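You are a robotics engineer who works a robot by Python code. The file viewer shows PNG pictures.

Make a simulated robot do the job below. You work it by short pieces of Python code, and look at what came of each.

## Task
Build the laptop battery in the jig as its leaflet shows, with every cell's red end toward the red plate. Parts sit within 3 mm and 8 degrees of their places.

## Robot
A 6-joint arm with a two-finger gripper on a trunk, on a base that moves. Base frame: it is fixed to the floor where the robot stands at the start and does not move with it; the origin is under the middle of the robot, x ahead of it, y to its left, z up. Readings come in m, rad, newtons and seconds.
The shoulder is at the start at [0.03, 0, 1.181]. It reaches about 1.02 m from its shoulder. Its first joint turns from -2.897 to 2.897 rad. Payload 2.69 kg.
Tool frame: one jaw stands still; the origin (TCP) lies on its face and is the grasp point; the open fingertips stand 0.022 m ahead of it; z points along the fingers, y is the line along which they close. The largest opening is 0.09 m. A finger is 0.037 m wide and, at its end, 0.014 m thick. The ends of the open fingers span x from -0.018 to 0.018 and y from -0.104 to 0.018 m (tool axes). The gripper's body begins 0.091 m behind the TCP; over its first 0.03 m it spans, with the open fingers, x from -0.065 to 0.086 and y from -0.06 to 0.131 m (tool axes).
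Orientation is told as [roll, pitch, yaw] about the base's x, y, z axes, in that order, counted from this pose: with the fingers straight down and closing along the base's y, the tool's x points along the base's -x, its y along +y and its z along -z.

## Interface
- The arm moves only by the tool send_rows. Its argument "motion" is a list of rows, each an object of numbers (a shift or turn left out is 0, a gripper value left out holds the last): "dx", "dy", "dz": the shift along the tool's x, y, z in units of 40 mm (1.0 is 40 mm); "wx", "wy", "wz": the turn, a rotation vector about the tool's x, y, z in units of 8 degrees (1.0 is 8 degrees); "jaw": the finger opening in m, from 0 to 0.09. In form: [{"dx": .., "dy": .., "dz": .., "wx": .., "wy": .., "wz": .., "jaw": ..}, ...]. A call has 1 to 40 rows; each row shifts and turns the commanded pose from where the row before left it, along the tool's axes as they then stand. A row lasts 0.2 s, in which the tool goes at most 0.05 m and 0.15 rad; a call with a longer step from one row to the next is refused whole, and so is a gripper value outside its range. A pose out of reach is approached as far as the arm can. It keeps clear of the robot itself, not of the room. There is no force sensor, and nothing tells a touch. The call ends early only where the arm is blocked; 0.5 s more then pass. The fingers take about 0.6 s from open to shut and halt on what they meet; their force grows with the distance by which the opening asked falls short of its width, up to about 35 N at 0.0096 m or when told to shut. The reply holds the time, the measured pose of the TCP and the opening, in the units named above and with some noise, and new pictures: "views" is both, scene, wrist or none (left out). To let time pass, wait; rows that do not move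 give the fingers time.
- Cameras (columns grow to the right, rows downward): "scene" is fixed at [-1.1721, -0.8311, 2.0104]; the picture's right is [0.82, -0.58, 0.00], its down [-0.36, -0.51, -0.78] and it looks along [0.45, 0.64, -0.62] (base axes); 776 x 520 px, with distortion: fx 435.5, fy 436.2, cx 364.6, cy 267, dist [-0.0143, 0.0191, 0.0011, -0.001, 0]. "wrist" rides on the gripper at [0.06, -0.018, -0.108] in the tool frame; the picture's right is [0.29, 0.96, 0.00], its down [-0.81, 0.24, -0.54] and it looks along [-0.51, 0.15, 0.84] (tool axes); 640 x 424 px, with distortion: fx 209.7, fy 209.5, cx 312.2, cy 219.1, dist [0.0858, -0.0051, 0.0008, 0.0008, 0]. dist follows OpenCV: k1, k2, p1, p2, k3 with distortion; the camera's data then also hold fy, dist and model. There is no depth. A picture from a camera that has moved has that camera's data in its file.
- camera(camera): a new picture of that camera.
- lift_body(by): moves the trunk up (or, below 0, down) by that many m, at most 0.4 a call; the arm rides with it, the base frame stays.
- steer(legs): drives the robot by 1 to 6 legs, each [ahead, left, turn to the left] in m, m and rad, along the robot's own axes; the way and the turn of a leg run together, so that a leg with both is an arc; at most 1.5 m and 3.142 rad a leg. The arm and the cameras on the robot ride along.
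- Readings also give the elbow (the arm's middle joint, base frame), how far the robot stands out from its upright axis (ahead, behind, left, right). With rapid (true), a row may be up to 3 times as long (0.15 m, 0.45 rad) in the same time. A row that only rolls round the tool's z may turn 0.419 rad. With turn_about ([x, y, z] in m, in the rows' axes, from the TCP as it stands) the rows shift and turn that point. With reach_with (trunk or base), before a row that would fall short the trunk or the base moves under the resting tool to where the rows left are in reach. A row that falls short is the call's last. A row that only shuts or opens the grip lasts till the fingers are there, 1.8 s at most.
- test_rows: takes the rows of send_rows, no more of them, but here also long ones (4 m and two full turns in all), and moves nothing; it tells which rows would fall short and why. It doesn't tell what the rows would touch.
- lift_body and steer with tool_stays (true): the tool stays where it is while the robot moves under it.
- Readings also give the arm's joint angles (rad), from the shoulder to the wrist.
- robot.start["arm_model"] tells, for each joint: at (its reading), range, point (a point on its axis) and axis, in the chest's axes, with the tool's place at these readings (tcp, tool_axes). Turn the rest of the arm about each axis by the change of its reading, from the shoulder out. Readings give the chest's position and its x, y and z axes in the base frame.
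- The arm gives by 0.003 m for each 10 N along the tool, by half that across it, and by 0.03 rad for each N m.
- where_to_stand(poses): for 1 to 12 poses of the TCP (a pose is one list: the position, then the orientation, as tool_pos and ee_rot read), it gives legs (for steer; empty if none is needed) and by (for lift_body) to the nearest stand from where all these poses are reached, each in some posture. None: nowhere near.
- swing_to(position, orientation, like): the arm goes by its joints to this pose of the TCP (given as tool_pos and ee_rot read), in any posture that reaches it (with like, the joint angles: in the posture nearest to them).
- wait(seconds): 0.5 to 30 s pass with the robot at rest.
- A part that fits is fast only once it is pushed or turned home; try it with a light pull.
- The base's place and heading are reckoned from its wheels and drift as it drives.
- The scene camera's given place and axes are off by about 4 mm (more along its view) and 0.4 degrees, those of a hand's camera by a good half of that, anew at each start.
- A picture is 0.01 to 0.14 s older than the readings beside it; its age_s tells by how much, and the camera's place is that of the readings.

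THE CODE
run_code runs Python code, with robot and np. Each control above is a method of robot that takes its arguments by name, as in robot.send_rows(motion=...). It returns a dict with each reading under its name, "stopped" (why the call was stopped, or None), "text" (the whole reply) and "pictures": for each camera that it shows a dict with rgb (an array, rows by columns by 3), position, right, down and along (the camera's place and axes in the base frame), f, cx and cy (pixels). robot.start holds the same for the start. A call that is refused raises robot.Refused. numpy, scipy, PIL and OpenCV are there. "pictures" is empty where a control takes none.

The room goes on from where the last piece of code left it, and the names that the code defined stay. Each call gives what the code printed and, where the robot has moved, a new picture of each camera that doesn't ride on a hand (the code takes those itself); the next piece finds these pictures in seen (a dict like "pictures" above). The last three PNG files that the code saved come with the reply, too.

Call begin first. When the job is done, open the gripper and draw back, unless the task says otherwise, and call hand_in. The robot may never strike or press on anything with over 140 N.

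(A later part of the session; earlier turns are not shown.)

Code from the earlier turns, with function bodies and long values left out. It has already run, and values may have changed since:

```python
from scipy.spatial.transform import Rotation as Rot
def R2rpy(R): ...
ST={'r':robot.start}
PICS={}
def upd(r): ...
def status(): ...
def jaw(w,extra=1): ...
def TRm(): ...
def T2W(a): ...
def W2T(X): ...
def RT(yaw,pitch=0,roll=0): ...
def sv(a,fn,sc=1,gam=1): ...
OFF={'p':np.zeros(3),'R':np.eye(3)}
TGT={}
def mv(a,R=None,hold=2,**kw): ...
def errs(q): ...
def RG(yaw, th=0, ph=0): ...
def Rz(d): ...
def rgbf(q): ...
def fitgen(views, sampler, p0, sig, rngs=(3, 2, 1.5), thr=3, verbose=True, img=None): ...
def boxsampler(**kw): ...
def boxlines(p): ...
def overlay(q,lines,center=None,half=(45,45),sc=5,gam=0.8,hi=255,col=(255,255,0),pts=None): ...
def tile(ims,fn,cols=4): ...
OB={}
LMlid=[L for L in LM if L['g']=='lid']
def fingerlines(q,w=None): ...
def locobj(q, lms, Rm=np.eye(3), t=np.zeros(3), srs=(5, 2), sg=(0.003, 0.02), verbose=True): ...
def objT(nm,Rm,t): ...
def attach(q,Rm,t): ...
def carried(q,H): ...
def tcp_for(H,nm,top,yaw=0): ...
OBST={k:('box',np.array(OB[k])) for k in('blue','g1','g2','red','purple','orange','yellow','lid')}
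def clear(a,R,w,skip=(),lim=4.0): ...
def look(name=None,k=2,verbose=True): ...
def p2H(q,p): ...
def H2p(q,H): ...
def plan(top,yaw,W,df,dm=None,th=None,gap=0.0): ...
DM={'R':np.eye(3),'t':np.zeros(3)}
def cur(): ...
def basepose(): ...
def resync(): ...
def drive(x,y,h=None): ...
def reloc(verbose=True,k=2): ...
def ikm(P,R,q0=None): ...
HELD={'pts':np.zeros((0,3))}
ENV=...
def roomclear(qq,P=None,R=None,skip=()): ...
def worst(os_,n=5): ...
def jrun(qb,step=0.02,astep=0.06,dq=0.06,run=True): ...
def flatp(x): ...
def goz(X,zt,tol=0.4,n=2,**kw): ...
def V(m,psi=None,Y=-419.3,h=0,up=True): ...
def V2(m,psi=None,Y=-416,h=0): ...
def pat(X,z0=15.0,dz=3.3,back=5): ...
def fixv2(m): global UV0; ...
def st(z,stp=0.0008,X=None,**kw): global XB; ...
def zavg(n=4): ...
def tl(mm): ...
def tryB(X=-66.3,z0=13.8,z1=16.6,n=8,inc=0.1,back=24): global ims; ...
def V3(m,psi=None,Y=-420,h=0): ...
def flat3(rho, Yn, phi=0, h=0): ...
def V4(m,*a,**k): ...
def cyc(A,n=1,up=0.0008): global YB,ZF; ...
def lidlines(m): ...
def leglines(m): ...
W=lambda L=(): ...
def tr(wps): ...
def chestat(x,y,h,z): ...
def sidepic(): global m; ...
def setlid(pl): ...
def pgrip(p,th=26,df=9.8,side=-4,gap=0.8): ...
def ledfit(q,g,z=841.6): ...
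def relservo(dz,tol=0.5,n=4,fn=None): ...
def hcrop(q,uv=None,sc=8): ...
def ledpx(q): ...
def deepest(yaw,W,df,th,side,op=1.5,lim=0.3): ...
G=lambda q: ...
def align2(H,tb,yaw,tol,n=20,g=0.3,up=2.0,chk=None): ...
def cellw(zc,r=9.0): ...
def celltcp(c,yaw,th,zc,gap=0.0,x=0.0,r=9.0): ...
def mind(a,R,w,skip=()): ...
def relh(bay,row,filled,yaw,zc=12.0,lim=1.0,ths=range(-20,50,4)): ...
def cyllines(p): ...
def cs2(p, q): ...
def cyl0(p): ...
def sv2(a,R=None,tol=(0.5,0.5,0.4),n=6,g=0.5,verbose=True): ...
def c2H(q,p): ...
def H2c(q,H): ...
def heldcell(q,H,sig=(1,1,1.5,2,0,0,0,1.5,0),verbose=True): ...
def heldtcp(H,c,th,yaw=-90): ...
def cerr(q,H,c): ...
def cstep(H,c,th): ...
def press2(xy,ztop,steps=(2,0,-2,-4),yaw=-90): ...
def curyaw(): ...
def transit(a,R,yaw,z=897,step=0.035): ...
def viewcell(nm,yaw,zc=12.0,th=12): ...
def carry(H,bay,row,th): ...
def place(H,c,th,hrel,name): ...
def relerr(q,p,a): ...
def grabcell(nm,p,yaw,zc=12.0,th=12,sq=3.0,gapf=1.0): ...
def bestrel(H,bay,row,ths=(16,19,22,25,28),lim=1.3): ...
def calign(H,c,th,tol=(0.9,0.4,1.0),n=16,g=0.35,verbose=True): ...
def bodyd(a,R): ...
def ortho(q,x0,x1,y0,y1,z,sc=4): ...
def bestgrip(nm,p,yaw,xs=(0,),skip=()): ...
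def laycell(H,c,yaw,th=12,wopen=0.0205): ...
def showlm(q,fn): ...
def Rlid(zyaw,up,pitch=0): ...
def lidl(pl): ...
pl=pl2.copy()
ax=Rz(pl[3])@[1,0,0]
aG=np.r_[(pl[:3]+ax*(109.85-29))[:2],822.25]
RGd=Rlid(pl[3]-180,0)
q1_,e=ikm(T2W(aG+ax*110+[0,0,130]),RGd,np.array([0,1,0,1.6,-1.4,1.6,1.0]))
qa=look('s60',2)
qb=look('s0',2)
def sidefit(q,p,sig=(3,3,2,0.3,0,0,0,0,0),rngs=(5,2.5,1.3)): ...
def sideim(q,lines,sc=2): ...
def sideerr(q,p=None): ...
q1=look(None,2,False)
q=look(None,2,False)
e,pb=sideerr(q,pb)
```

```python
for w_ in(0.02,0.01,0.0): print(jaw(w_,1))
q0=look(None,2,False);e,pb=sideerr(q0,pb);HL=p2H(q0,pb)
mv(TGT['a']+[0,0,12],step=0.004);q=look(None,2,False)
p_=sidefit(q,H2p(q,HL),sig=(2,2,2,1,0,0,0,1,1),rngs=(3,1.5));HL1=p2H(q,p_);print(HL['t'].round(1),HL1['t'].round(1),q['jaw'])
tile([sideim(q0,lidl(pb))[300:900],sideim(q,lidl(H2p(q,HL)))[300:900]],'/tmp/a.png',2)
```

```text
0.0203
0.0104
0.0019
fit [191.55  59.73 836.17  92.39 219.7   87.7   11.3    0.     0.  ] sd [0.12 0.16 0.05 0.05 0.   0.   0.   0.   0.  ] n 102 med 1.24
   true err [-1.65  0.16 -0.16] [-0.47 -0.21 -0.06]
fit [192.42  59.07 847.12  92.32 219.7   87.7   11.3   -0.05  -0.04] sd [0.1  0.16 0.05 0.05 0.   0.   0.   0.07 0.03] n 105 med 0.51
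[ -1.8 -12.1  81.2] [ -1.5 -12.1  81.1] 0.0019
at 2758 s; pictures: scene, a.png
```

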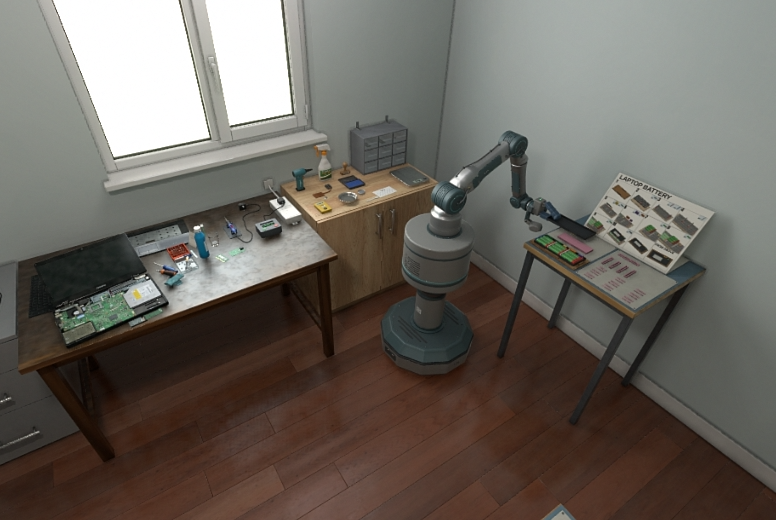

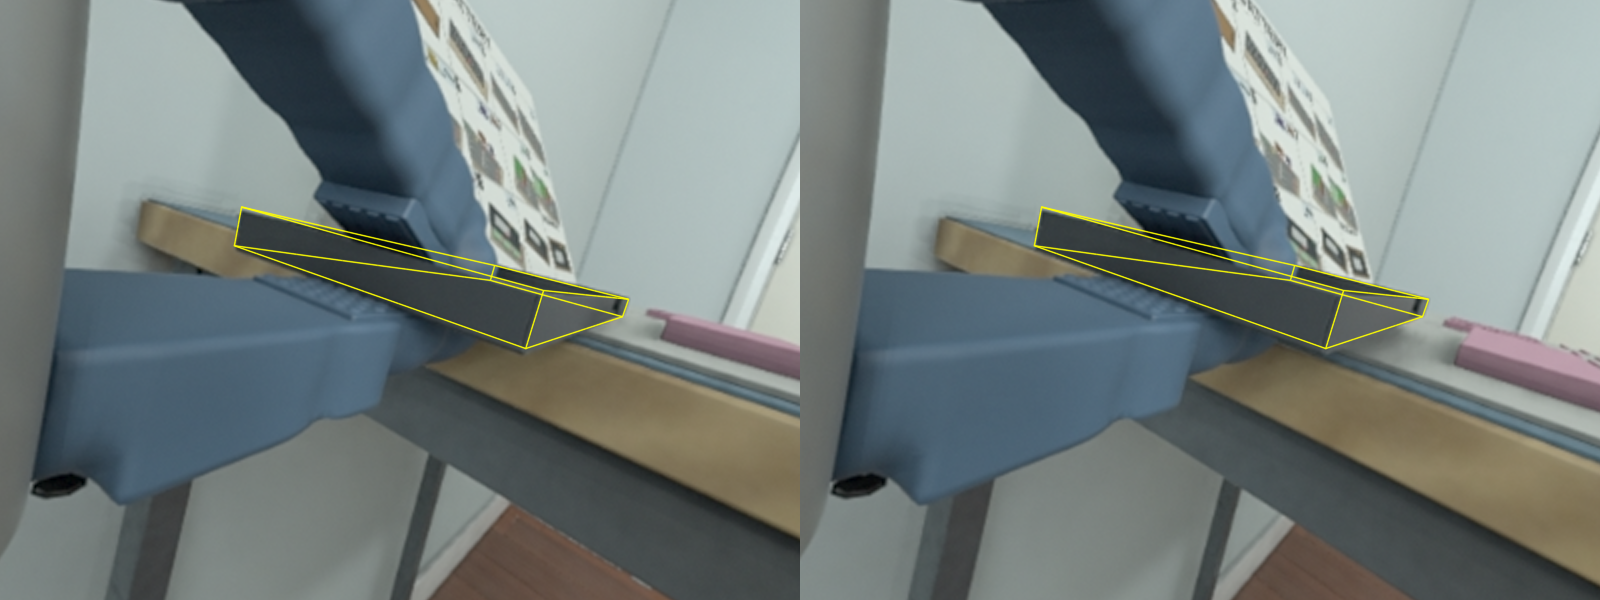

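```python
HL=HL1
g=np.array([[x,y,z] for x in np.linspace(-110,110,9) for y in(-44,0,44) for z in(0,-11.4)]);HELD['pts']=g@HL['R'].T+HL['t']
ENV['lid_']=ENV.pop('lid');ENV.pop('lid_')
a1=np.array([180,140,905.]);mv(TGT['a']+[0,0,25],hold=0,step=0.01);mv(a1,Rlid(-90,0),step=0.015)
qn=np.array(ST['r']['joint angles']);print(qn)
O=[]
for d in np.linspace(0,np.pi,13):
    qq=qn.copy();qq[6]-=d;O.append(roomclear(qq))
print(worst(O,8))
Rs=[TGT['R']@Rot.from_euler('z',-d).as_matrix() for d in np.linspace(0,np.pi,5)[1:]]
assert worst(O)[0][1]>12
for R_ in Rs:
    mv(a1,R_,hold=0,astep=0.1);print(ST['r']['width'],ST['r']['joint angles'][6])
q=look(None,2,False);status()
print(np.degrees(Rot.from_matrix(Rlid(-90,1).T@TGT['R']).magnitude()))
im=np.ascontiguousarray(np.rot90(overlay(q,boxlines(H2p(q,HL)),center=W2T(q['position']+0.2*np.array(q['along'])),half=(300,200),sc=2,gam=0.7),-1));tile([im],'/tmp/a.png',1)
```

```text
[ 0.051  0.853  0.     1.876 -1.576  1.578  1.164]
[('held-leaf', 23), ('held-top', 38), ('hand-top', 41), ('hand-leaf', 93), ('held-tray', 107), ('held-cells', 132), ('hand-tray', 137), ('hand-wall', 140)]
0.0019 0.377
0.0019 -0.41
0.0019 -1.189
0.0019 -1.988
t 2768.7 pos [0.6917 0.0947 0.907 ] rpy [ 90.3   -0.06 173.49] w 0.0019 q [ 0.05  0.85  0.    1.87 -1.57  1.57 -1.99]
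7.016709298534876e-15
at 2769 s; pictures: scene, a.png
```

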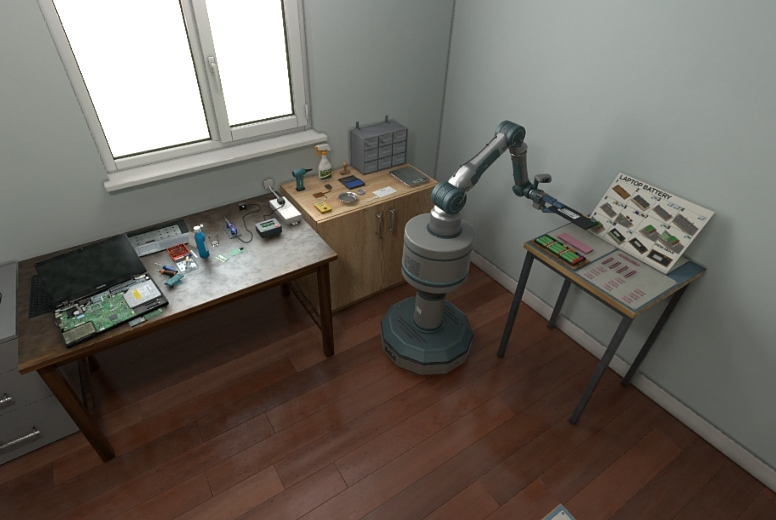

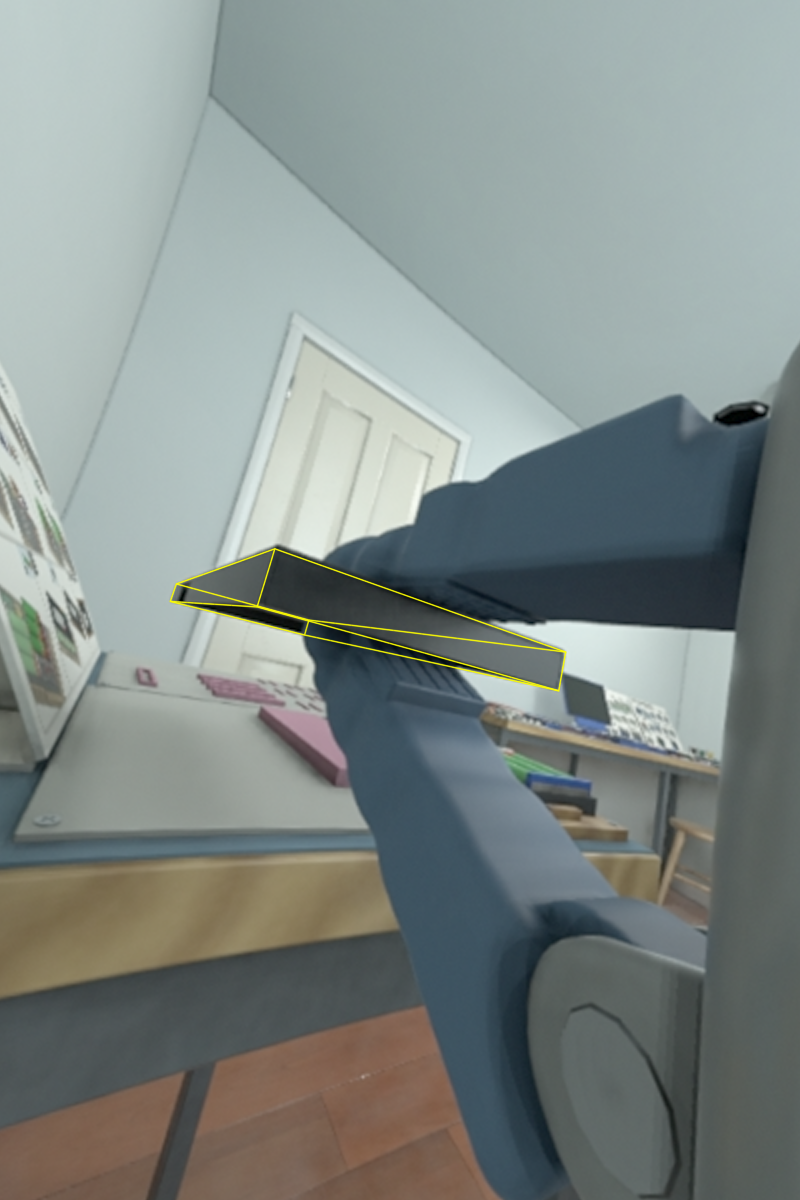

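```python
RU=Rlid(-90,1,pitch=0.3);aL=np.array([184.5,139.0,835.2])
OFF['p']=np.zeros(3);OFF['R']=np.eye(3)
mv(aL+[0,0,30],RU,step=0.015);qa=look(None,2)
mv(aL+[0,0,9],RU,step=0.006);qb=look(None,2)
matL=np.array([145.5,-46,823,90,258,203,3.])
def sideup(q,lines,sc=3): return np.ascontiguousarray(np.rot90(overlay(q,lines,center=W2T(q['position']+0.2*np.array(q['along'])),half=(130,200),sc=sc,gam=0.7),-1))
ris_=OBST['riser'][1]
for v in(qa,qb):
    p_=fitgen([v],boxsampler(which='all',trim=2,ds=3),ris_,[2,0,2,0,0,0,0,0,0][:len(ris_)],rngs=(3,1.5))
tile([sideup(v,boxlines(ris_)+boxlines(matL)+boxlines(OBST['blue'][1])) for v in(qa,qb)],'/tmp/a.png',1)
```

```text
inl 0 T [184.39 139.75 864.47] rpyT [ 89.93   0.25 179.85] sd [0.72 0.71 0.72] vs reading [0.1 0.2 0.1] vs cmd [-0.1  0.8 -0.7] w 0.0019
inl 0 T [184.37 140.66 844.09] rpyT [ 89.99   0.23 179.87] sd [0.72 0.71 0.72] vs reading [-0.3 -1.   0.2] vs cmd [-0.1  1.7 -0.1] w 0.0019
fit [102.37 -39.33 831.54  90.01 159.85  51.73   9.  ] sd [0.35 0.   0.14 0.   0.   0.   0.  ] n 31 med 0.26
fit [101.2  -39.33 832.58  90.01 159.85  51.73   9.  ] sd [0.36 0.   0.2  0.   0.   0.   0.  ] n 19 med 0.5
at 2771 s; pictures: scene, a.png
```

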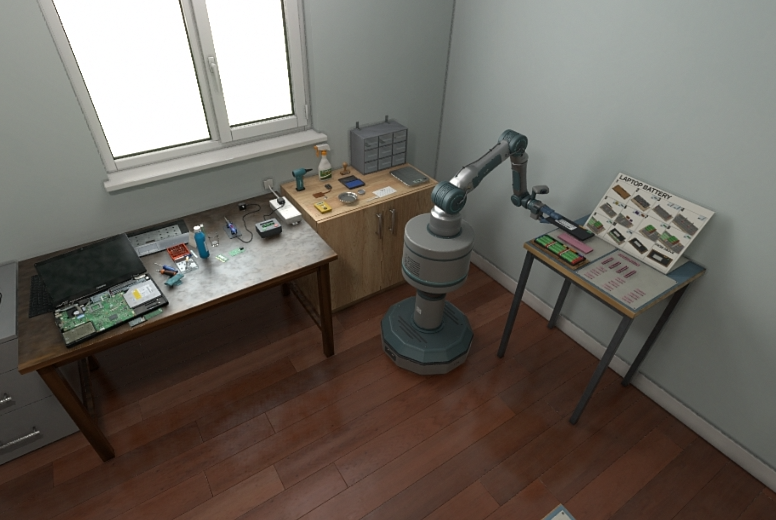

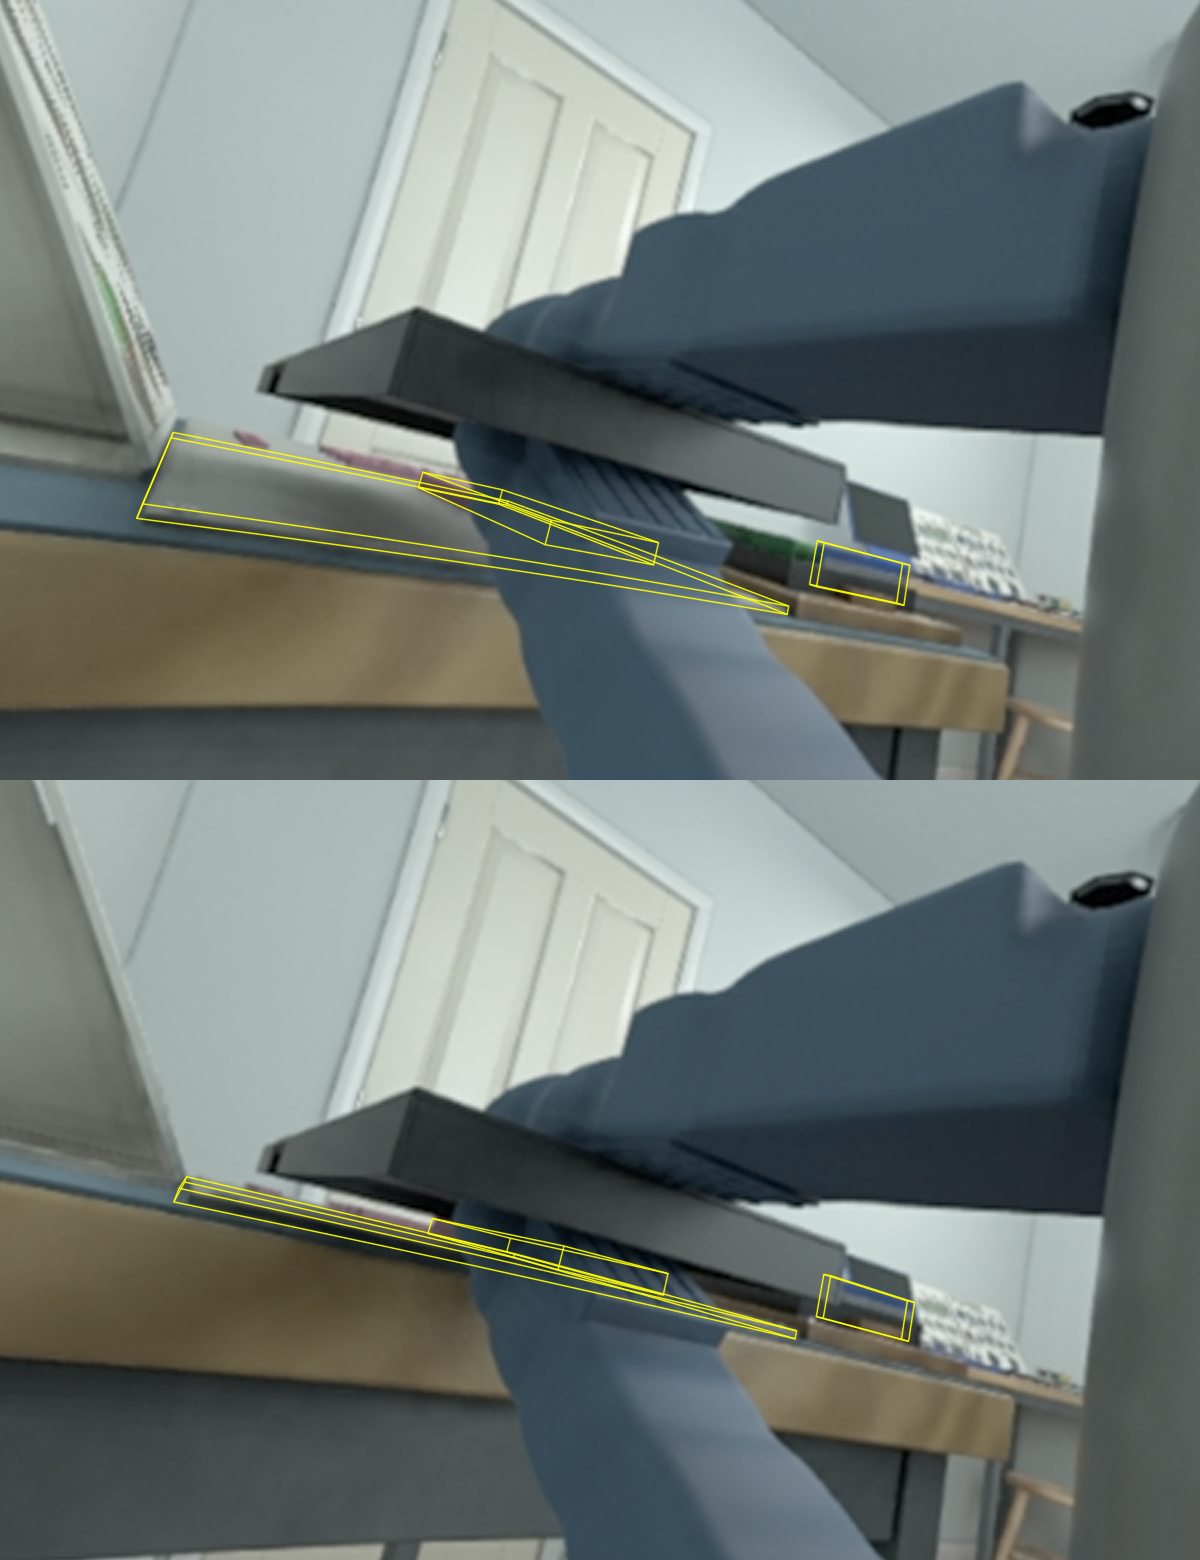

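```python
mv(aL+[0,0,3],RU,step=0.003);mv(aL+[0,-0.5,0.3],RU,step=0.002);qa=look(None,2)
for w_ in(0.006,0.015,0.03): jaw(w_,1)
qb=look(None,2,False)
mv(aL+[0,0,5],RU,step=0.003);qc=look(None,2,False)
HELD['pts']=np.zeros((0,3))
mv(aL+[0,75,6],RU,step=0.012);qd=look(None,2)
pU=np.array([183,58,834.4,90,219.7,87.7,11.3,0,0])
pU=sidefit(qd,pU,sig=(3,3,1,1,0,0,0,0,0))
tile([sideup(v,boxlines(pU) if v is qd else [],sc=2) for v in(qa,qb,qc,qd)],'/tmp/a.png',2)
```

```text
inl 0 T [184.66 139.24 835.44] rpyT [ 89.92   0.2  179.88] sd [0.72 0.71 0.72] vs reading [ 0.2 -0.8 -0.2] vs cmd [ 0.2  0.7 -0.1] w 0.0019
inl 0 T [185.16 215.67 843.32] rpyT [ 89.79   0.03 179.77] sd [0.72 0.71 0.72] vs reading [ 0.3 -0.2  0.7] vs cmd [0.7 1.7 2.1] w 0.0304
fit [183.01  61.02 834.81  89.39 219.7   87.7   11.3    0.     0.  ] sd [0.13 0.54 0.04 0.07 0.   0.   0.   0.   0.  ] n 109 med 0.6
at 2779 s; pictures: scene, a.png
```

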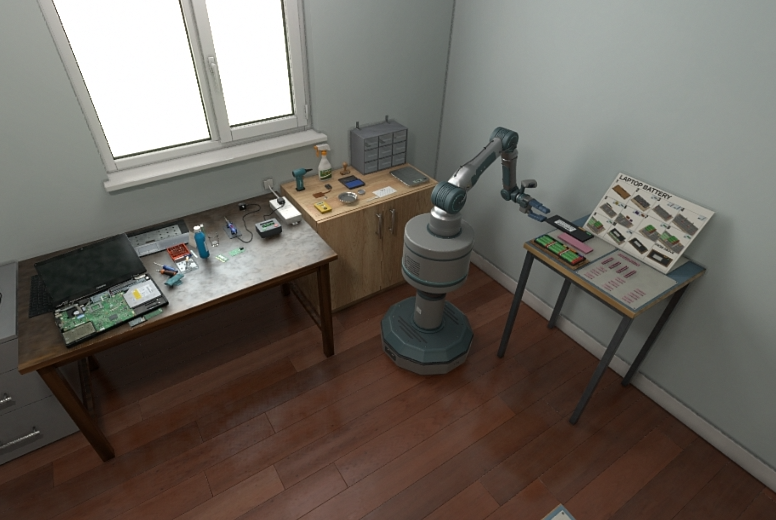

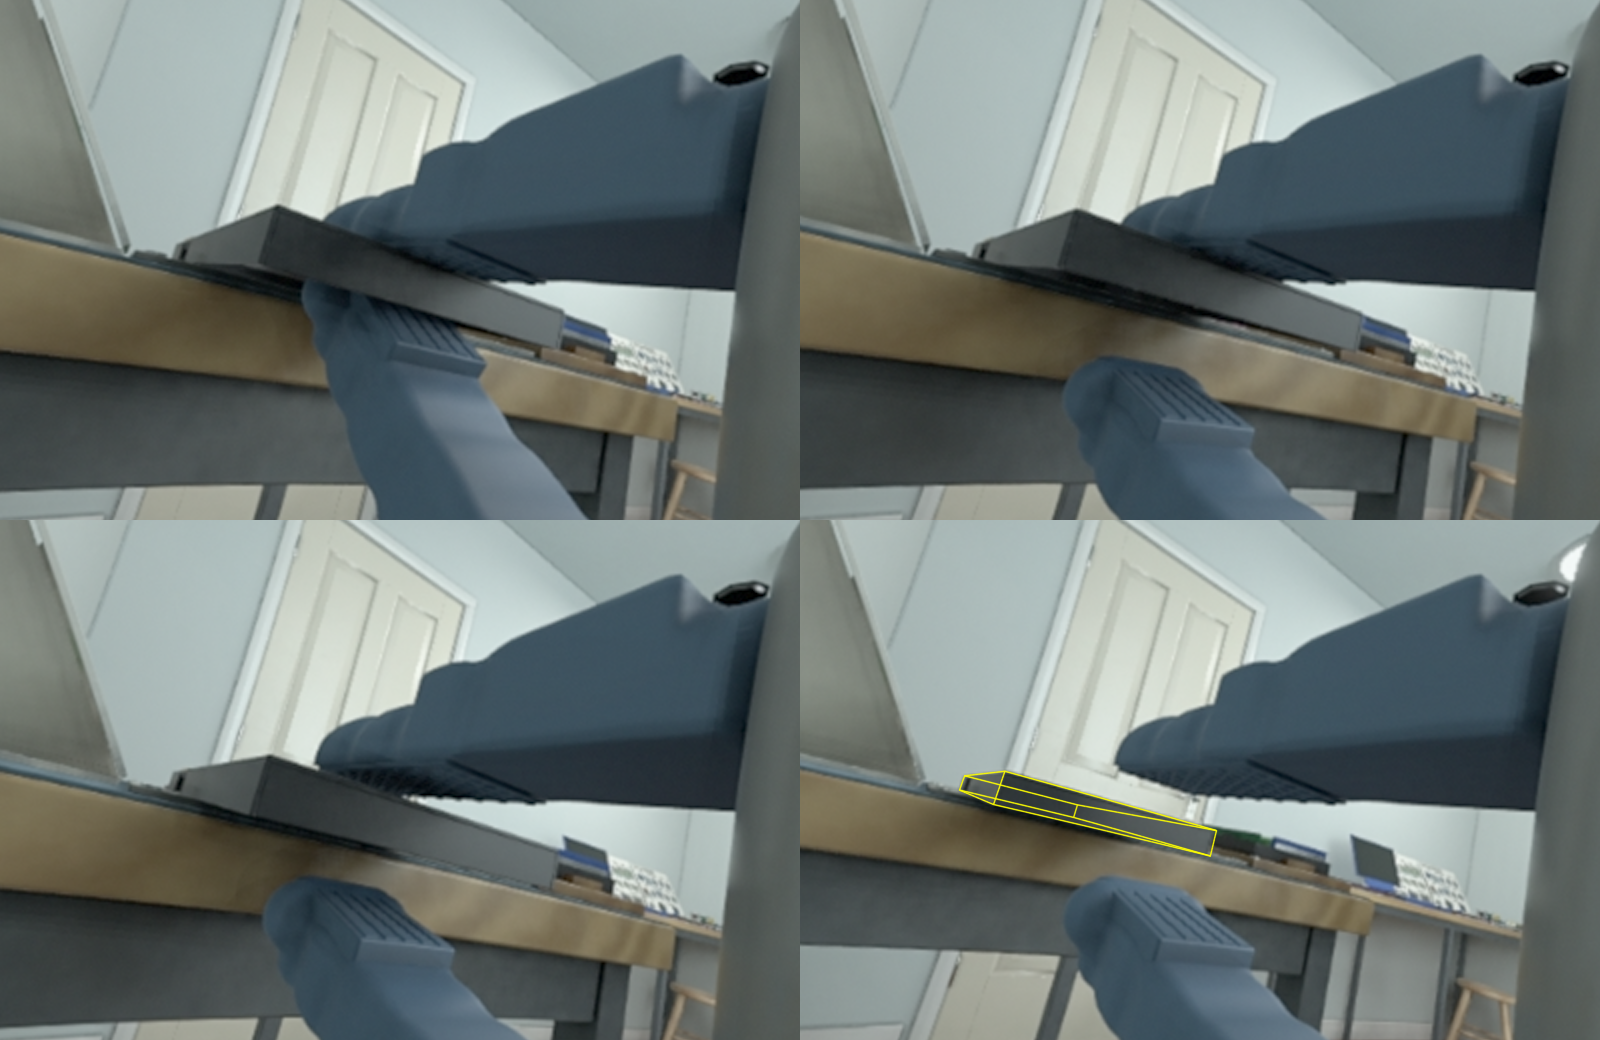

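```python
ENV['lid']=np.array([183,60,836,0,90,222,13.])
mv(aL+[0,115,20],RU,step=0.02);mv(aL+[0,115,150],RU)
q2_,e=ikm(T2W([120,330,1000]),RT(0),np.array([0,0.3,0,1.7,0,1.1,0]));print(q2_.round(2),e)
jrun(q2_)
drive(0.04,0.28);drive(0.04,0.012)
print(W2T(cur()[0]))
mv([50,0,940],RT(0));reloc();reloc()
ds=[]
for a_,R_ in[([50,-20,930],RT(-30)),([40,-40,915],RG(-90,12)),([100,40,925],RT(0))]:
    mv(a_,R_);q=look(None,2);ds.append(q['P']-q['tp'])
DM['t']=DM['t']+np.mean(ds,0);resync();print(np.mean(ds,0),basepose())
jaw(0.09);mv([150,90,935],RT(0));q=look('lidU0',3)
sv(rgbf(q)[::-1,::-1],'/tmp/a.png',2,gam=0.8)
```

```text
[ 0.16  0.19  0.    1.89  0.    1.06 -0.12] 3.170933927718489e-10
[('hand-lid', 91), ('hand-wall', 144), ('hand-top', 163), ('arm-wall', 178), ('hand-leaf', 190)]
t 2796.1 pos [0.6542 0.2853 0.9986] rpy [-0.17  0.23 -6.19] w 0.0304 q [ 0.16  0.2   0.    1.88 -0.    1.06 -0.12]
base [ 0.046  0.287 -0.019] None
base [ 0.039  0.012 -0.027] None
[ 33.5585 -76.8622 998.2839]
reloc inl 124 shift mm [ 0.9 -0.   0.5] rot [-0.21 -0.25 -0.41]
reloc inl 126 shift mm [-0.  -0.   0.5] rot [-0.22 -0.24 -0.  ]
inl 61 T [ 52.65 -20.8  928.17] rpyT [  0.15  -0.43 -30.01] sd [0.11 0.13 0.18] vs reading [ 2.8 -1.2 -0.1] vs cmd [ 2.6 -0.8 -1.8] w 0.0304
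inl 118 T [ 43.63 -42.53 913.66] rpyT [ 12.27   0.1  -89.93] sd [0.15 0.14 0.22] vs reading [ 2.9 -1.7 -1.3] vs cmd [ 3.6 -2.5 -1.3] w 0.0304
inl 93 T [103.63  37.97 922.84] rpyT [ 0.21 -0.48  0.29] sd [0.07 0.06 0.09] vs reading [ 1.8 -2.1 -0.4] vs cmd [ 3.6 -2.  -2.2] w 0.0304
[ 0.0025 -0.0016 -0.0006] [ 0.0402  0.007  -0.02  ]
inl 76 T [148.72  90.68 938.51] rpyT [-0.17 -0.07  0.2 ] sd [0.13 0.08 0.1 ] vs reading [-0.1 -0.2 -0.2] vs cmd [-1.3  0.7  3.5] w 0.0898
at 2811 s; pictures: scene, a.png
```

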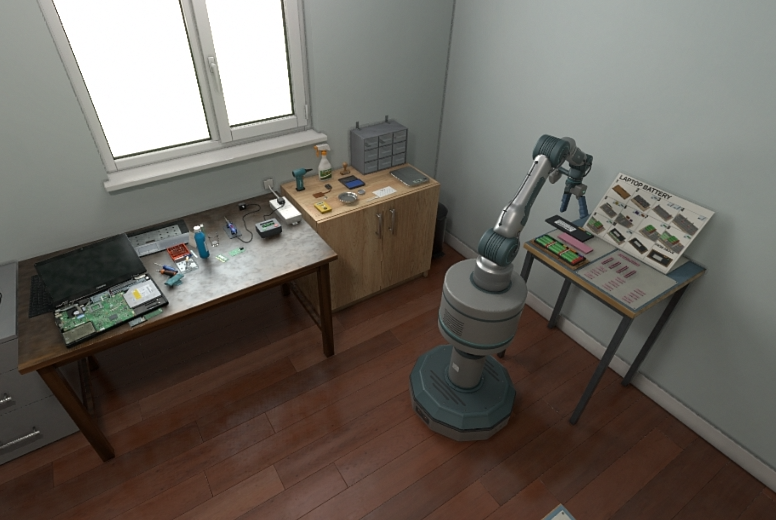

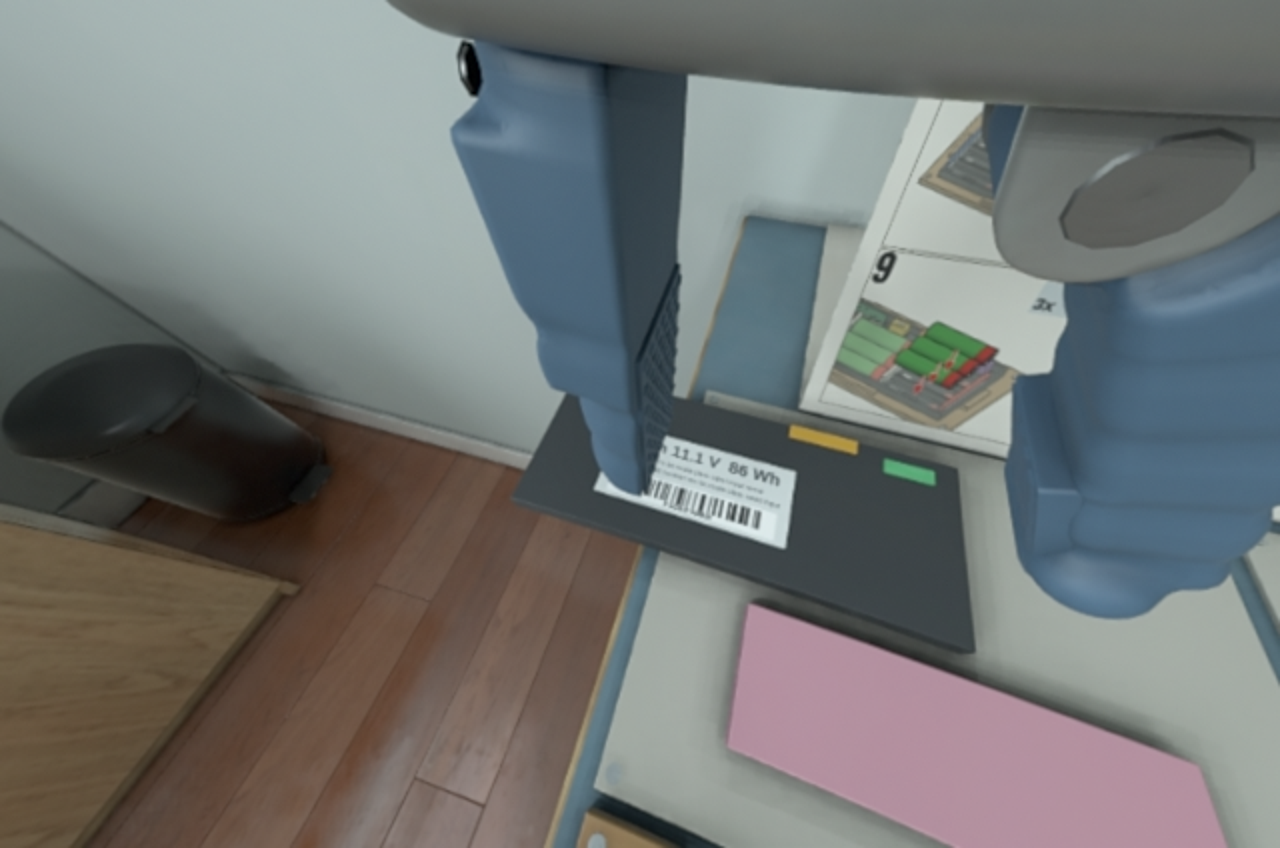

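```python
print(OB['lid'],len(LMlid))
pU=np.array([183,59.5,834.4,89.5,219.7,87.7,11.3,0,0])
def lidfit(vs,p,sig=(3,3,0,1.5,0,0,0,0,0),rngs=(4,2,1.2),verbose=True):
    return fitgen(vs,boxsampler(which='all',trim=2,ds=3),p,sig,rngs=rngs,verbose=verbose)
def lidlm(q,p,srs=(6,2)):
    Rm=TRm()@Rz(p[3]-90)@TRm().T;t=T2W(p[:3])-Rm@T2W(OB['lid'][:3])
    Rm,t,nin=locobj(q,LMlid,Rm,t,srs=srs);top,rv=objT('lid',Rm,t);print('   label marks',top.round(2),rv.round(2),nin);return top,rv,nin
v0=PICS['lidU0'];pU=lidfit([v0],pU);lidlm(v0,pU)
mv([150,20,925],RT(0));v1=look('lidU1',3);lidfit([v1],pU);lidlm(v1,pU)
aK,RK,inf=plan([pU[0],pU[1]+3,834.4],pU[3],87.7,6.5,th=12,gap=2.0);print(aK,inf)
for k in('lidE0','lidE1','lidS0','lidS1'): OBST.pop(k,None)
OBST['lid']=('box',pU.copy())
for dz in(40,15,0): print(mind(aK+[0,0,dz],RK,90,skip=('lid',)),bodyd(aK+[0,0,dz],RK),clear(aK+[0,0,dz],RK,90,lim=3))
print(ikm(T2W(aK),RK,np.array([0,0.7,0,1.3,0,1.3,-1.6])))
```

```text
[198.3083 -39.3558 834.2239  90.0393 219.6574  87.7104  11.    ] 339
fit [183.34  58.39 834.4   89.57 219.7   87.7   11.3    0.     0.  ] sd [0.05 0.05 0.   0.04 0.   0.   0.   0.   0.  ] n 113 med 0.36
   label marks [183.74  58.32 833.98] [-0.2  -0.08 -0.56] 107
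inl 98 T [146.05  20.33 927.94] rpyT [-0.05 -0.09  0.25] sd [0.09 0.06 0.08] vs reading [ 0.4 -0.5  0.4] vs cmd [-4.   0.3  2.9] w 0.0898
fit [183.3   58.25 834.4   89.61 219.7   87.7   11.3    0.     0.  ] sd [0.05 0.06 0.   0.04 0.   0.   0.   0.   0.  ] n 119 med 0.35
   label marks [183.53  58.3  834.39] [ 0.01 -0.22 -0.47] 68
[139.8999  61.7167 849.5856] {'w': 86.1, 'th': 12, 'dm': np.float64(3.5), 'hy': array([-1.    ,  0.0075,  0.    ])}
(np.float64(36.59436440792231), 'fixed:riser') 63.05366893838624 []
(np.float64(12.37449468359865), 'fixed:riser') 50.5781280831602 [('moving', 'leaflet', 13.5)]
(np.float64(2.2073280465783682), 'moving:mat') 43.092803570024586 [('fixed', 'riser', 2.7), ('moving', 'lid', 1.5), ('moving', 'mat', 2.2), ('moving', 'leaflet', 6.1)]
(array([-0.0872,  0.7228,  0.    ,  1.4854,  0.0335,  1.1389, -1.4477]), np.float64(3.718900190595062e-10))
at 2812 s; pictures: scene
```

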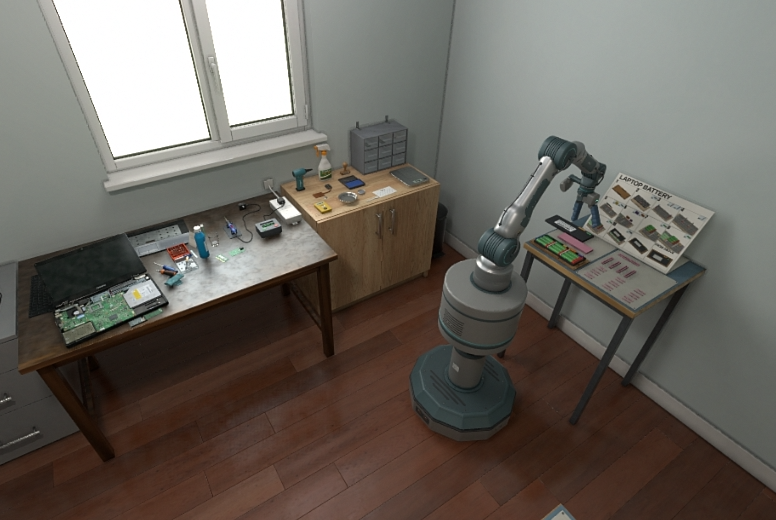

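```python
pU=np.array([183.4,58.3,834.3,89.55,219.7,87.7,11.3,0,0]);OBST['lid']=('box',pU.copy())
aK,RK,inf=plan([pU[0],pU[1]+3.5,834.3],pU[3],87.7,6.5,th=12,gap=1.7)
mv(aK+[0,0,70],RG(45,6),hold=0);mv(aK+[0,0,45],RK)
def lidrel(q,p=None,verbose=True):
    p=pU if p is None else p
    pf=lidfit([q],p,sig=(3,3,2,1,0,0,0,0.3,0.3),verbose=verbose);top,rv,nin=lidlm(q,pf,srs=(4,2))
    e,er=errs(q);e1=e-(pf[:3]-pU[:3]);e2=e-(top-pU[:3]);print('   err by edges',e1.round(2),'yaw %.2f'%(er[2]-(pf[3]-pU[3])),' by label',e2.round(2),'yaw %.2f'%(er[2]-(rv[2]+90.04-pU[3])),er.round(2));return e1,e2,pf,nin
q1=look('K45',3);e1,e2,pf,nin=lidrel(q1)
OFF['p']=OFF['p']-0.7*TRm()@e1*1e-3
mv(aK+[0,0,20],RK,step=0.01);q2=look('K20',3);e1,e2,pf2,nin=lidrel(q2)
tile([overlay(v,boxlines(p_)+fingerlines(v),center=W2T(v['position']+0.2*np.array(v['along'])),half=(220,200),sc=2) for v,p_ in((q1,pf),(q2,pf2))],'/tmp/a.png',2)
```

```text
inl 18 T [138.49  60.01 896.57] rpyT [11.8   0.03 89.77] sd [0.18 0.15 0.21] vs reading [ 0.2 -0.2  0.8] vs cmd [-1.8 -2.1  2.1] w 0.0898
fit [183.62  58.64 835.13  89.53 219.7   87.7   11.3    0.19   0.11] sd [0.06 0.36 0.18 0.05 0.   0.   0.   0.2  0.15] n 71 med 0.44
   label marks [183.73  58.64 834.09] [ 0.12  0.03 -0.57] 180
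   err by edges [-1.99 -2.47  1.25] yaw 0.25  by label [-2.1  -2.47  2.29] yaw 0.30 [-0.03 -0.2   0.22]
inl 12 T [138.    61.89 871.32] rpyT [11.83  0.13 89.67] sd [0.34 0.18 0.33] vs reading [-0.8 -1.2 -0. ] vs cmd [-3.7 -2.   2.7] w 0.0898
fit [183.19  58.86 834.67  89.57 219.7   87.7   11.3    0.18   0.2 ] sd [0.06 0.33 0.13 0.04 0.   0.   0.   0.18 0.11] n 69 med 0.43
   label marks [183.25  58.79 833.84] [ 0.04 -0.2  -0.57] 197
   err by edges [-2.05 -0.8   1.47] yaw 0.09  by label [-2.11 -0.73  2.29] yaw 0.20 [-0.13 -0.17  0.12]
at 2817 s; pictures: scene, a.png
```

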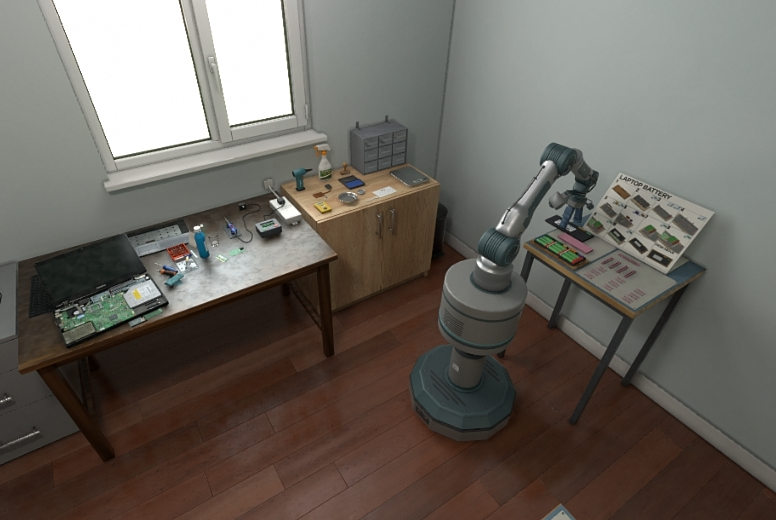

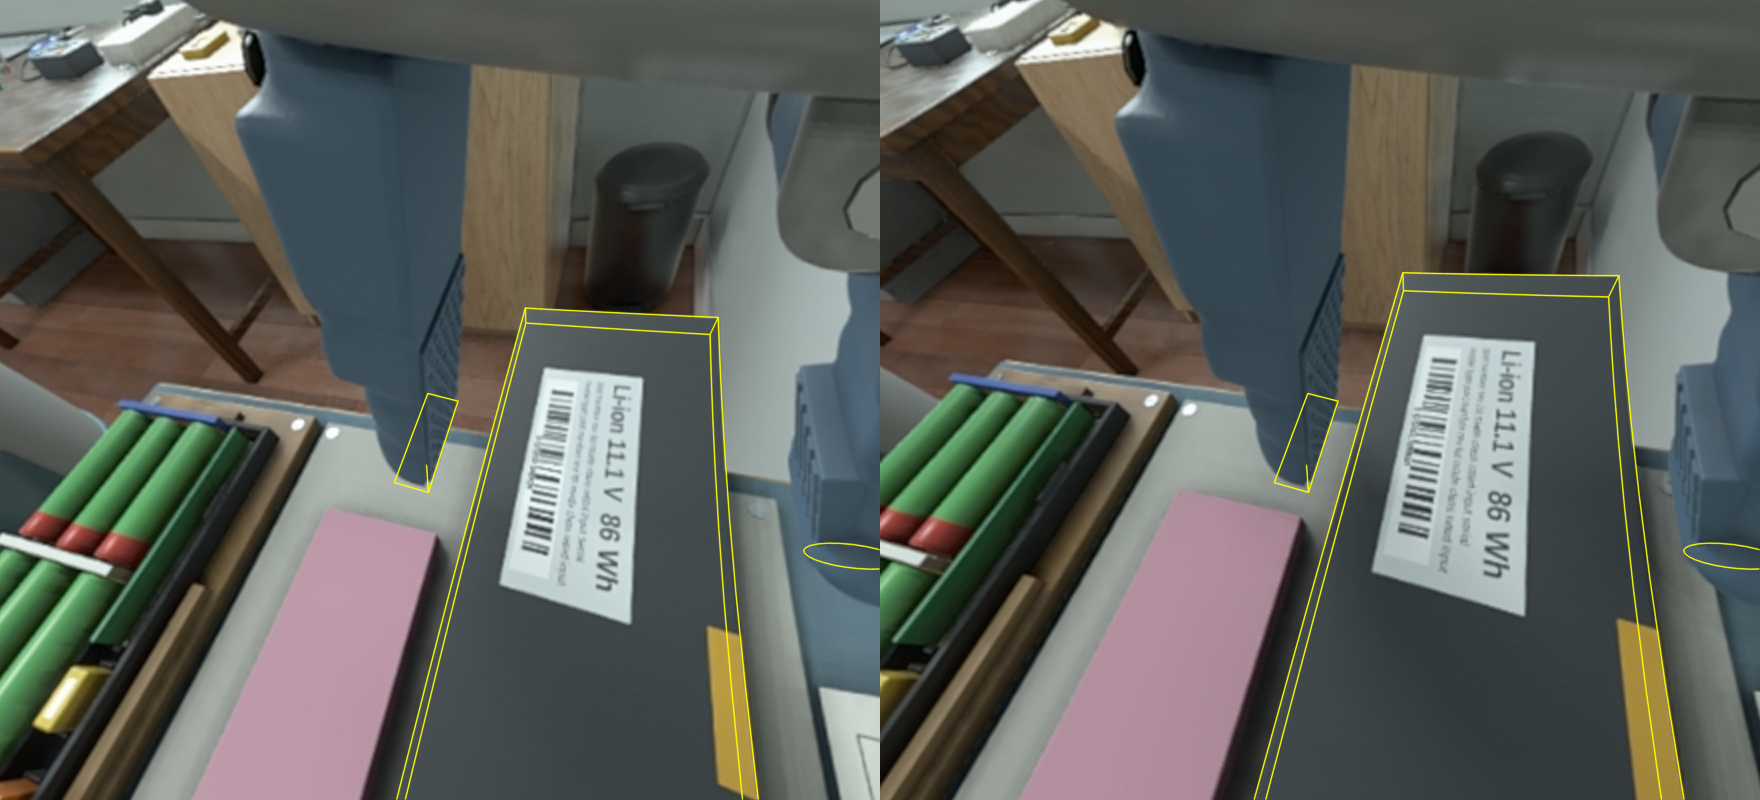

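```python
def lidq(q,p):
    Rm=TRm()@Rz(p[3]-90.04)@Rot.from_euler('xy',[0,0]).as_matrix()@TRm().T;t=T2W(p[:3])-Rm@T2W(OB['lid'][:3])
    Rm,t,nin=locobj(q,LMlid,Rm,t,srs=(6,2));top,rv=objT('lid',Rm,t);return top,rv,nin
def lidservo(p,a,R,tol=(0.5,1.5,0.6),n=6,step=0.004,lag=None):
    for i in range(n):
        mv(a,R,step=step,test=False);q=look(None,1,False);top,rv,nin=lidq(q,p);e,er=errs(q);e=e-(top-p[:3])+[0,0,-0.2];ey=er[2]-(rv[2]+90.04-p[3])
        print('   ',i,'err',e.round(2),'yaw %.2f'%ey,'tilt',(er[:2]-rv[:2]).round(2),nin,'lid',top.round(1))
        if (np.abs(e)<tol).all() and abs(ey)<0.4: return q,e,True
        if i==n-1: break
        OFF['p']=OFF['p']-TRm()@(np.where(np.abs(e)>1.3,0.7,0.45)*e)*1e-3
        if abs(ey)>0.25: OFF['R']=Rot.from_rotvec([0,0,-0.5*np.radians(ey)]).as_matrix()@OFF['R']
    return q,e,False
OFF['p']=OFF['p']-0.7*TRm()@e2*1e-3
q,e,ok=lidservo(pU,aK+[0,0,11],RK);assert ok
q,e,ok=lidservo(pU,aK+[0,0,6],RK,tol=(0.7,2,1.0),n=4);assert ok
q,e,ok=lidservo(pU,aK+[0,0,2.5],RK,tol=(1.0,2,1.0),n=2)
if e[2]<1.5: q,e,ok=lidservo(pU,aK,RK,tol=(1.0,2,0.45),n=4)
top,rv,nin=lidq(q,pU);p_=pU.copy();p_[:3]=top
tile([overlay(q,boxlines(p_)+fingerlines(q),center=top+[s,0,0],half=(40,50),sc=8) for s in(-44,44)],'/tmp/a.png',2)
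```

```text
0 err [-0.85  1.43 -0.84] yaw 0.20 tilt [-0.18  0.01] 176 lid [183.1  58.6 833.7]
    1 err [ 0.04 -0.57 -1.12] yaw 0.17 tilt [-0.11 -0.09] 179 lid [183.3  58.3 834.1]
    2 err [ 1.05 -0.21 -0.32] yaw 0.20 tilt [-0.18 -0.07] 182 lid [183.2  58.5 833.9]
    3 err [ 0.49 -0.28 -0.75] yaw 0.19 tilt [-0.16 -0.04] 180 lid [183.2  58.4 834. ]
    4 err [ 0.07 -0.3   0.06] yaw 0.18 tilt [-0.18 -0.04] 185 lid [183.2  58.3 833.9]
    0 err [-0.58 -0.41  1.4 ] yaw 0.18 tilt [-0.26 -0.02] 173 lid [183.8  58.4 834.3]
    1 err [-0.12  0.55 -0.27] yaw 0.19 tilt [-0.23 -0.05] 176 lid [183.4  58.5 833.9]
    0 err [-0.46 -0.   -0.43] yaw 0.20 tilt [-0.18 -0.02] 179 lid [183.1  58.6 833.7]
    0 err [-0.56 -0.47 -0.49] yaw 0.18 tilt [-0.19 -0.06] 179 lid [183.4  58.4 834. ]
    1 err [-0.37  0.29 -0.96] yaw 0.18 tilt [-0.19 -0.06] 177 lid [183.   58.3 833.9]
    2 err [ 0.07 -0.33 -0.16] yaw 0.20 tilt [-0.2  -0.01] 175 lid [183.5  58.5 834. ]
at 2825 s; pictures: scene, a.png
```

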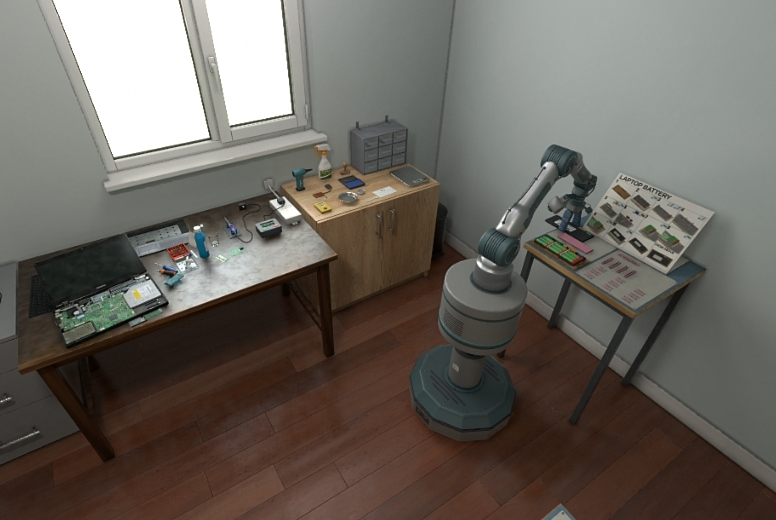

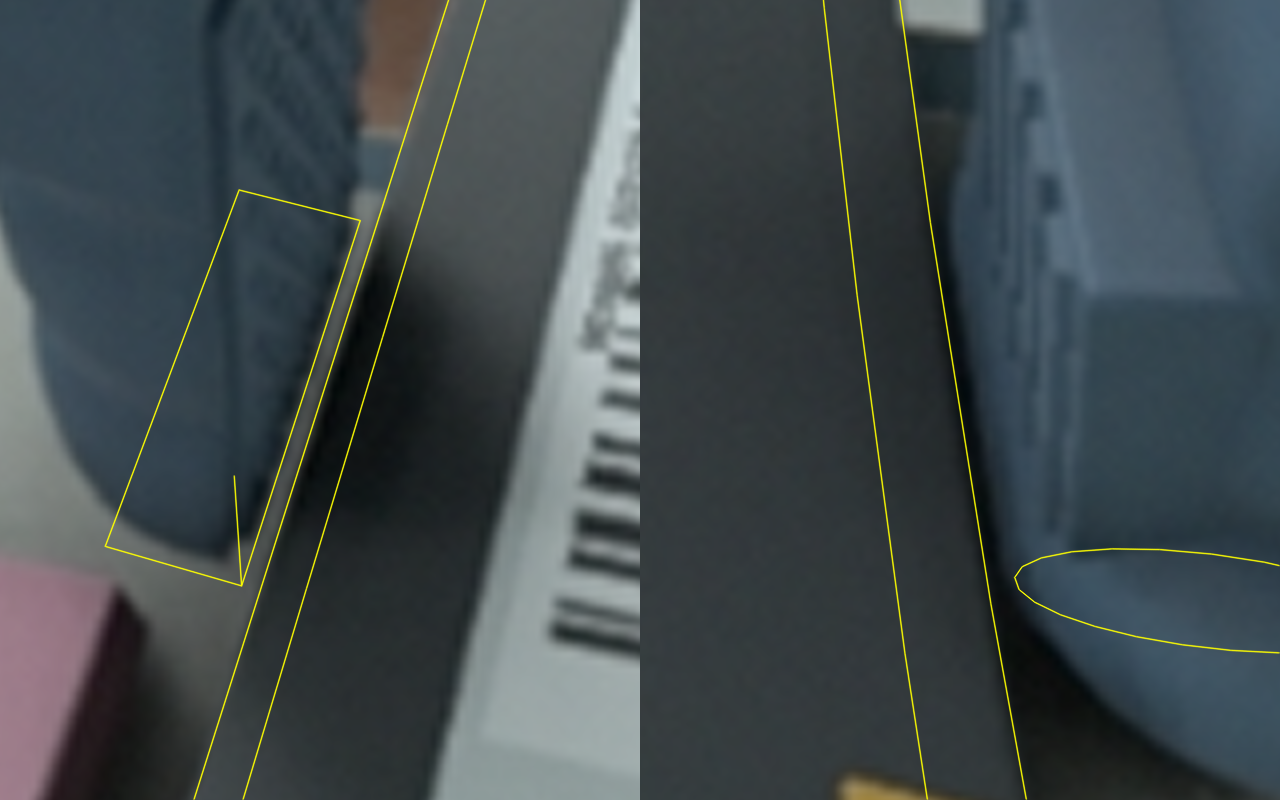

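```python
def lidH(q,H=None,p=None,verbose=True):
    if H is None:
        Rm=TRm()@Rz(p[3]-90.04)@TRm().T;t=T2W(p[:3])-Rm@T2W(OB['lid'][:3])
    else: Rm,t=carried(q,H)
    Rm,t,nin=locobj(q,LMlid,Rm,t,srs=(6,2));H1=attach(q,Rm,t);top,rv=objT('lid',Rm,t)
    Rt=TRm().T@q['R'];tt=Rt.T@(top-W2T(q['P']));Rb=Rt.T@TRm().T@Rm@TRm()@Rz(90.04)
    if verbose: print('  lid in hand',tt.round(2),'long axis',np.degrees(Rb[1:,0]).round(2),'tilt %.2f'%np.degrees(np.arcsin(abs(Rb[2,1]))),'| table',top.round(2),rv.round(2),nin,'w',q['jaw'])
    return H1,top,rv
print(jaw(0.082,2))
q=look(None,2,False);HK,top,rv=lidH(q,p=pU)
mv(aK+[0,0,5],step=0.003);q=look(None,2,False);HK,top,rv=lidH(q,HK)
for i in range(3):
    upd(robot.wait(seconds=3));q=look(None,2,False);HK,top,rv=lidH(q,HK)
```

```text
0.0858
  lid in hand [  4.1  -43.49   6.29] long axis [-0.12 -0.22] tilt 11.93 | table [181.81  58.39 834.11] [ 0.02 -0.2  -0.56] 176 w 0.0858
  lid in hand [  4.09 -43.49   6.3 ] long axis [-0.12 -0.23] tilt 11.93 | table [181.58  58.7  839.  ] [-0.02 -0.04 -0.58] 177 w 0.0858
  lid in hand [  4.09 -43.49   6.31] long axis [-0.12 -0.23] tilt 11.92 | table [181.51  58.68 838.77] [ 0.02 -0.04 -0.58] 177 w 0.0858
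  lid in hand [  4.09 -43.49   6.31] long axis [-0.11 -0.23] tilt 11.92 | table [181.49  58.68 838.76] [ 0.04 -0.04 -0.57] 177 w 0.0858
  lid in hand [  4.1  -43.48   6.31] long axis [-0.11 -0.23] tilt 11.92 | table [181.5   58.67 838.79] [ 0.03 -0.04 -0.57] 177 w 0.0858
at 2836 s; pictures: scene
```

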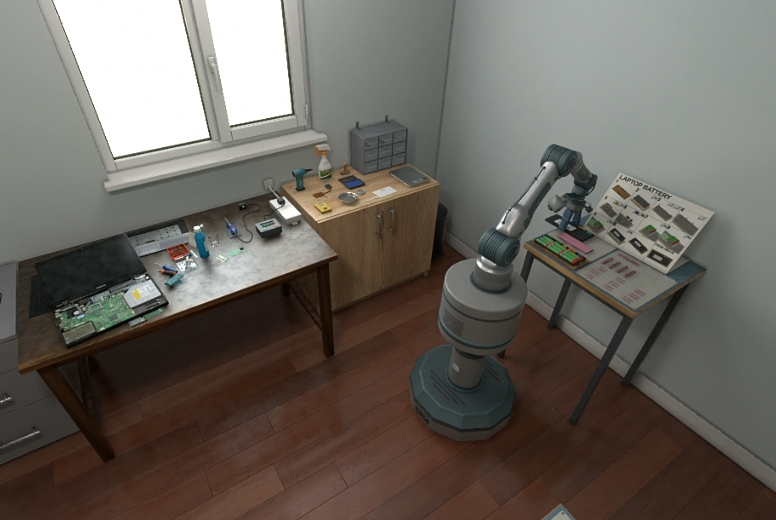

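```python
def lidT(H,top,yaw=0.0):
    a,R=tcp_for(H,'lid',np.array(top,float),yaw);return a,R
aS,RS=lidT(HK,[21,-357,834.3],-0.04);print(aS,np.degrees(R2rpy(TRm().T@RS)))
OBST.pop('lid');print(mind(aS,RS,86),mind(aS,RS,90))
a0=TGT['a'].copy()
mv(a0+[-3,0,20],hold=0,step=0.008);mv([75,30,890],RS,hold=0,step=0.02);mv([60,-300,890],RS,hold=0,step=0.025);mv(aS+[0,0,25],RS,step=0.02)
q=look('S25',2);HK2,top,rv=lidH(q,HK)
sv(rgbf(q)[::-1,::-1],'/tmp/a.png',2,gam=0.8)
```

```text
[ -20.255  -352.9641  849.4393] [11.9222  0.1972 90.1573]
(np.float64(0.6103612867344737), 'moving:mat') (np.float64(2.1299396404651816), 'moving:mat')
inl 0 T [ -20.51 -350.62  875.68] rpyT [11.99  0.41 90.21] sd [0.72 0.72 0.71] vs reading [-0.4  0.2 -0.1] vs cmd [-3.5  0.4  2.7] w 0.0858
  lid in hand [  4.12 -43.48   6.29] long axis [-0.13 -0.2 ] tilt 11.96 | table [  20.73 -354.69  860.53] [-0.24  0.03  0.01] 176 w 0.0858
at 2844 s; pictures: scene, a.png
```

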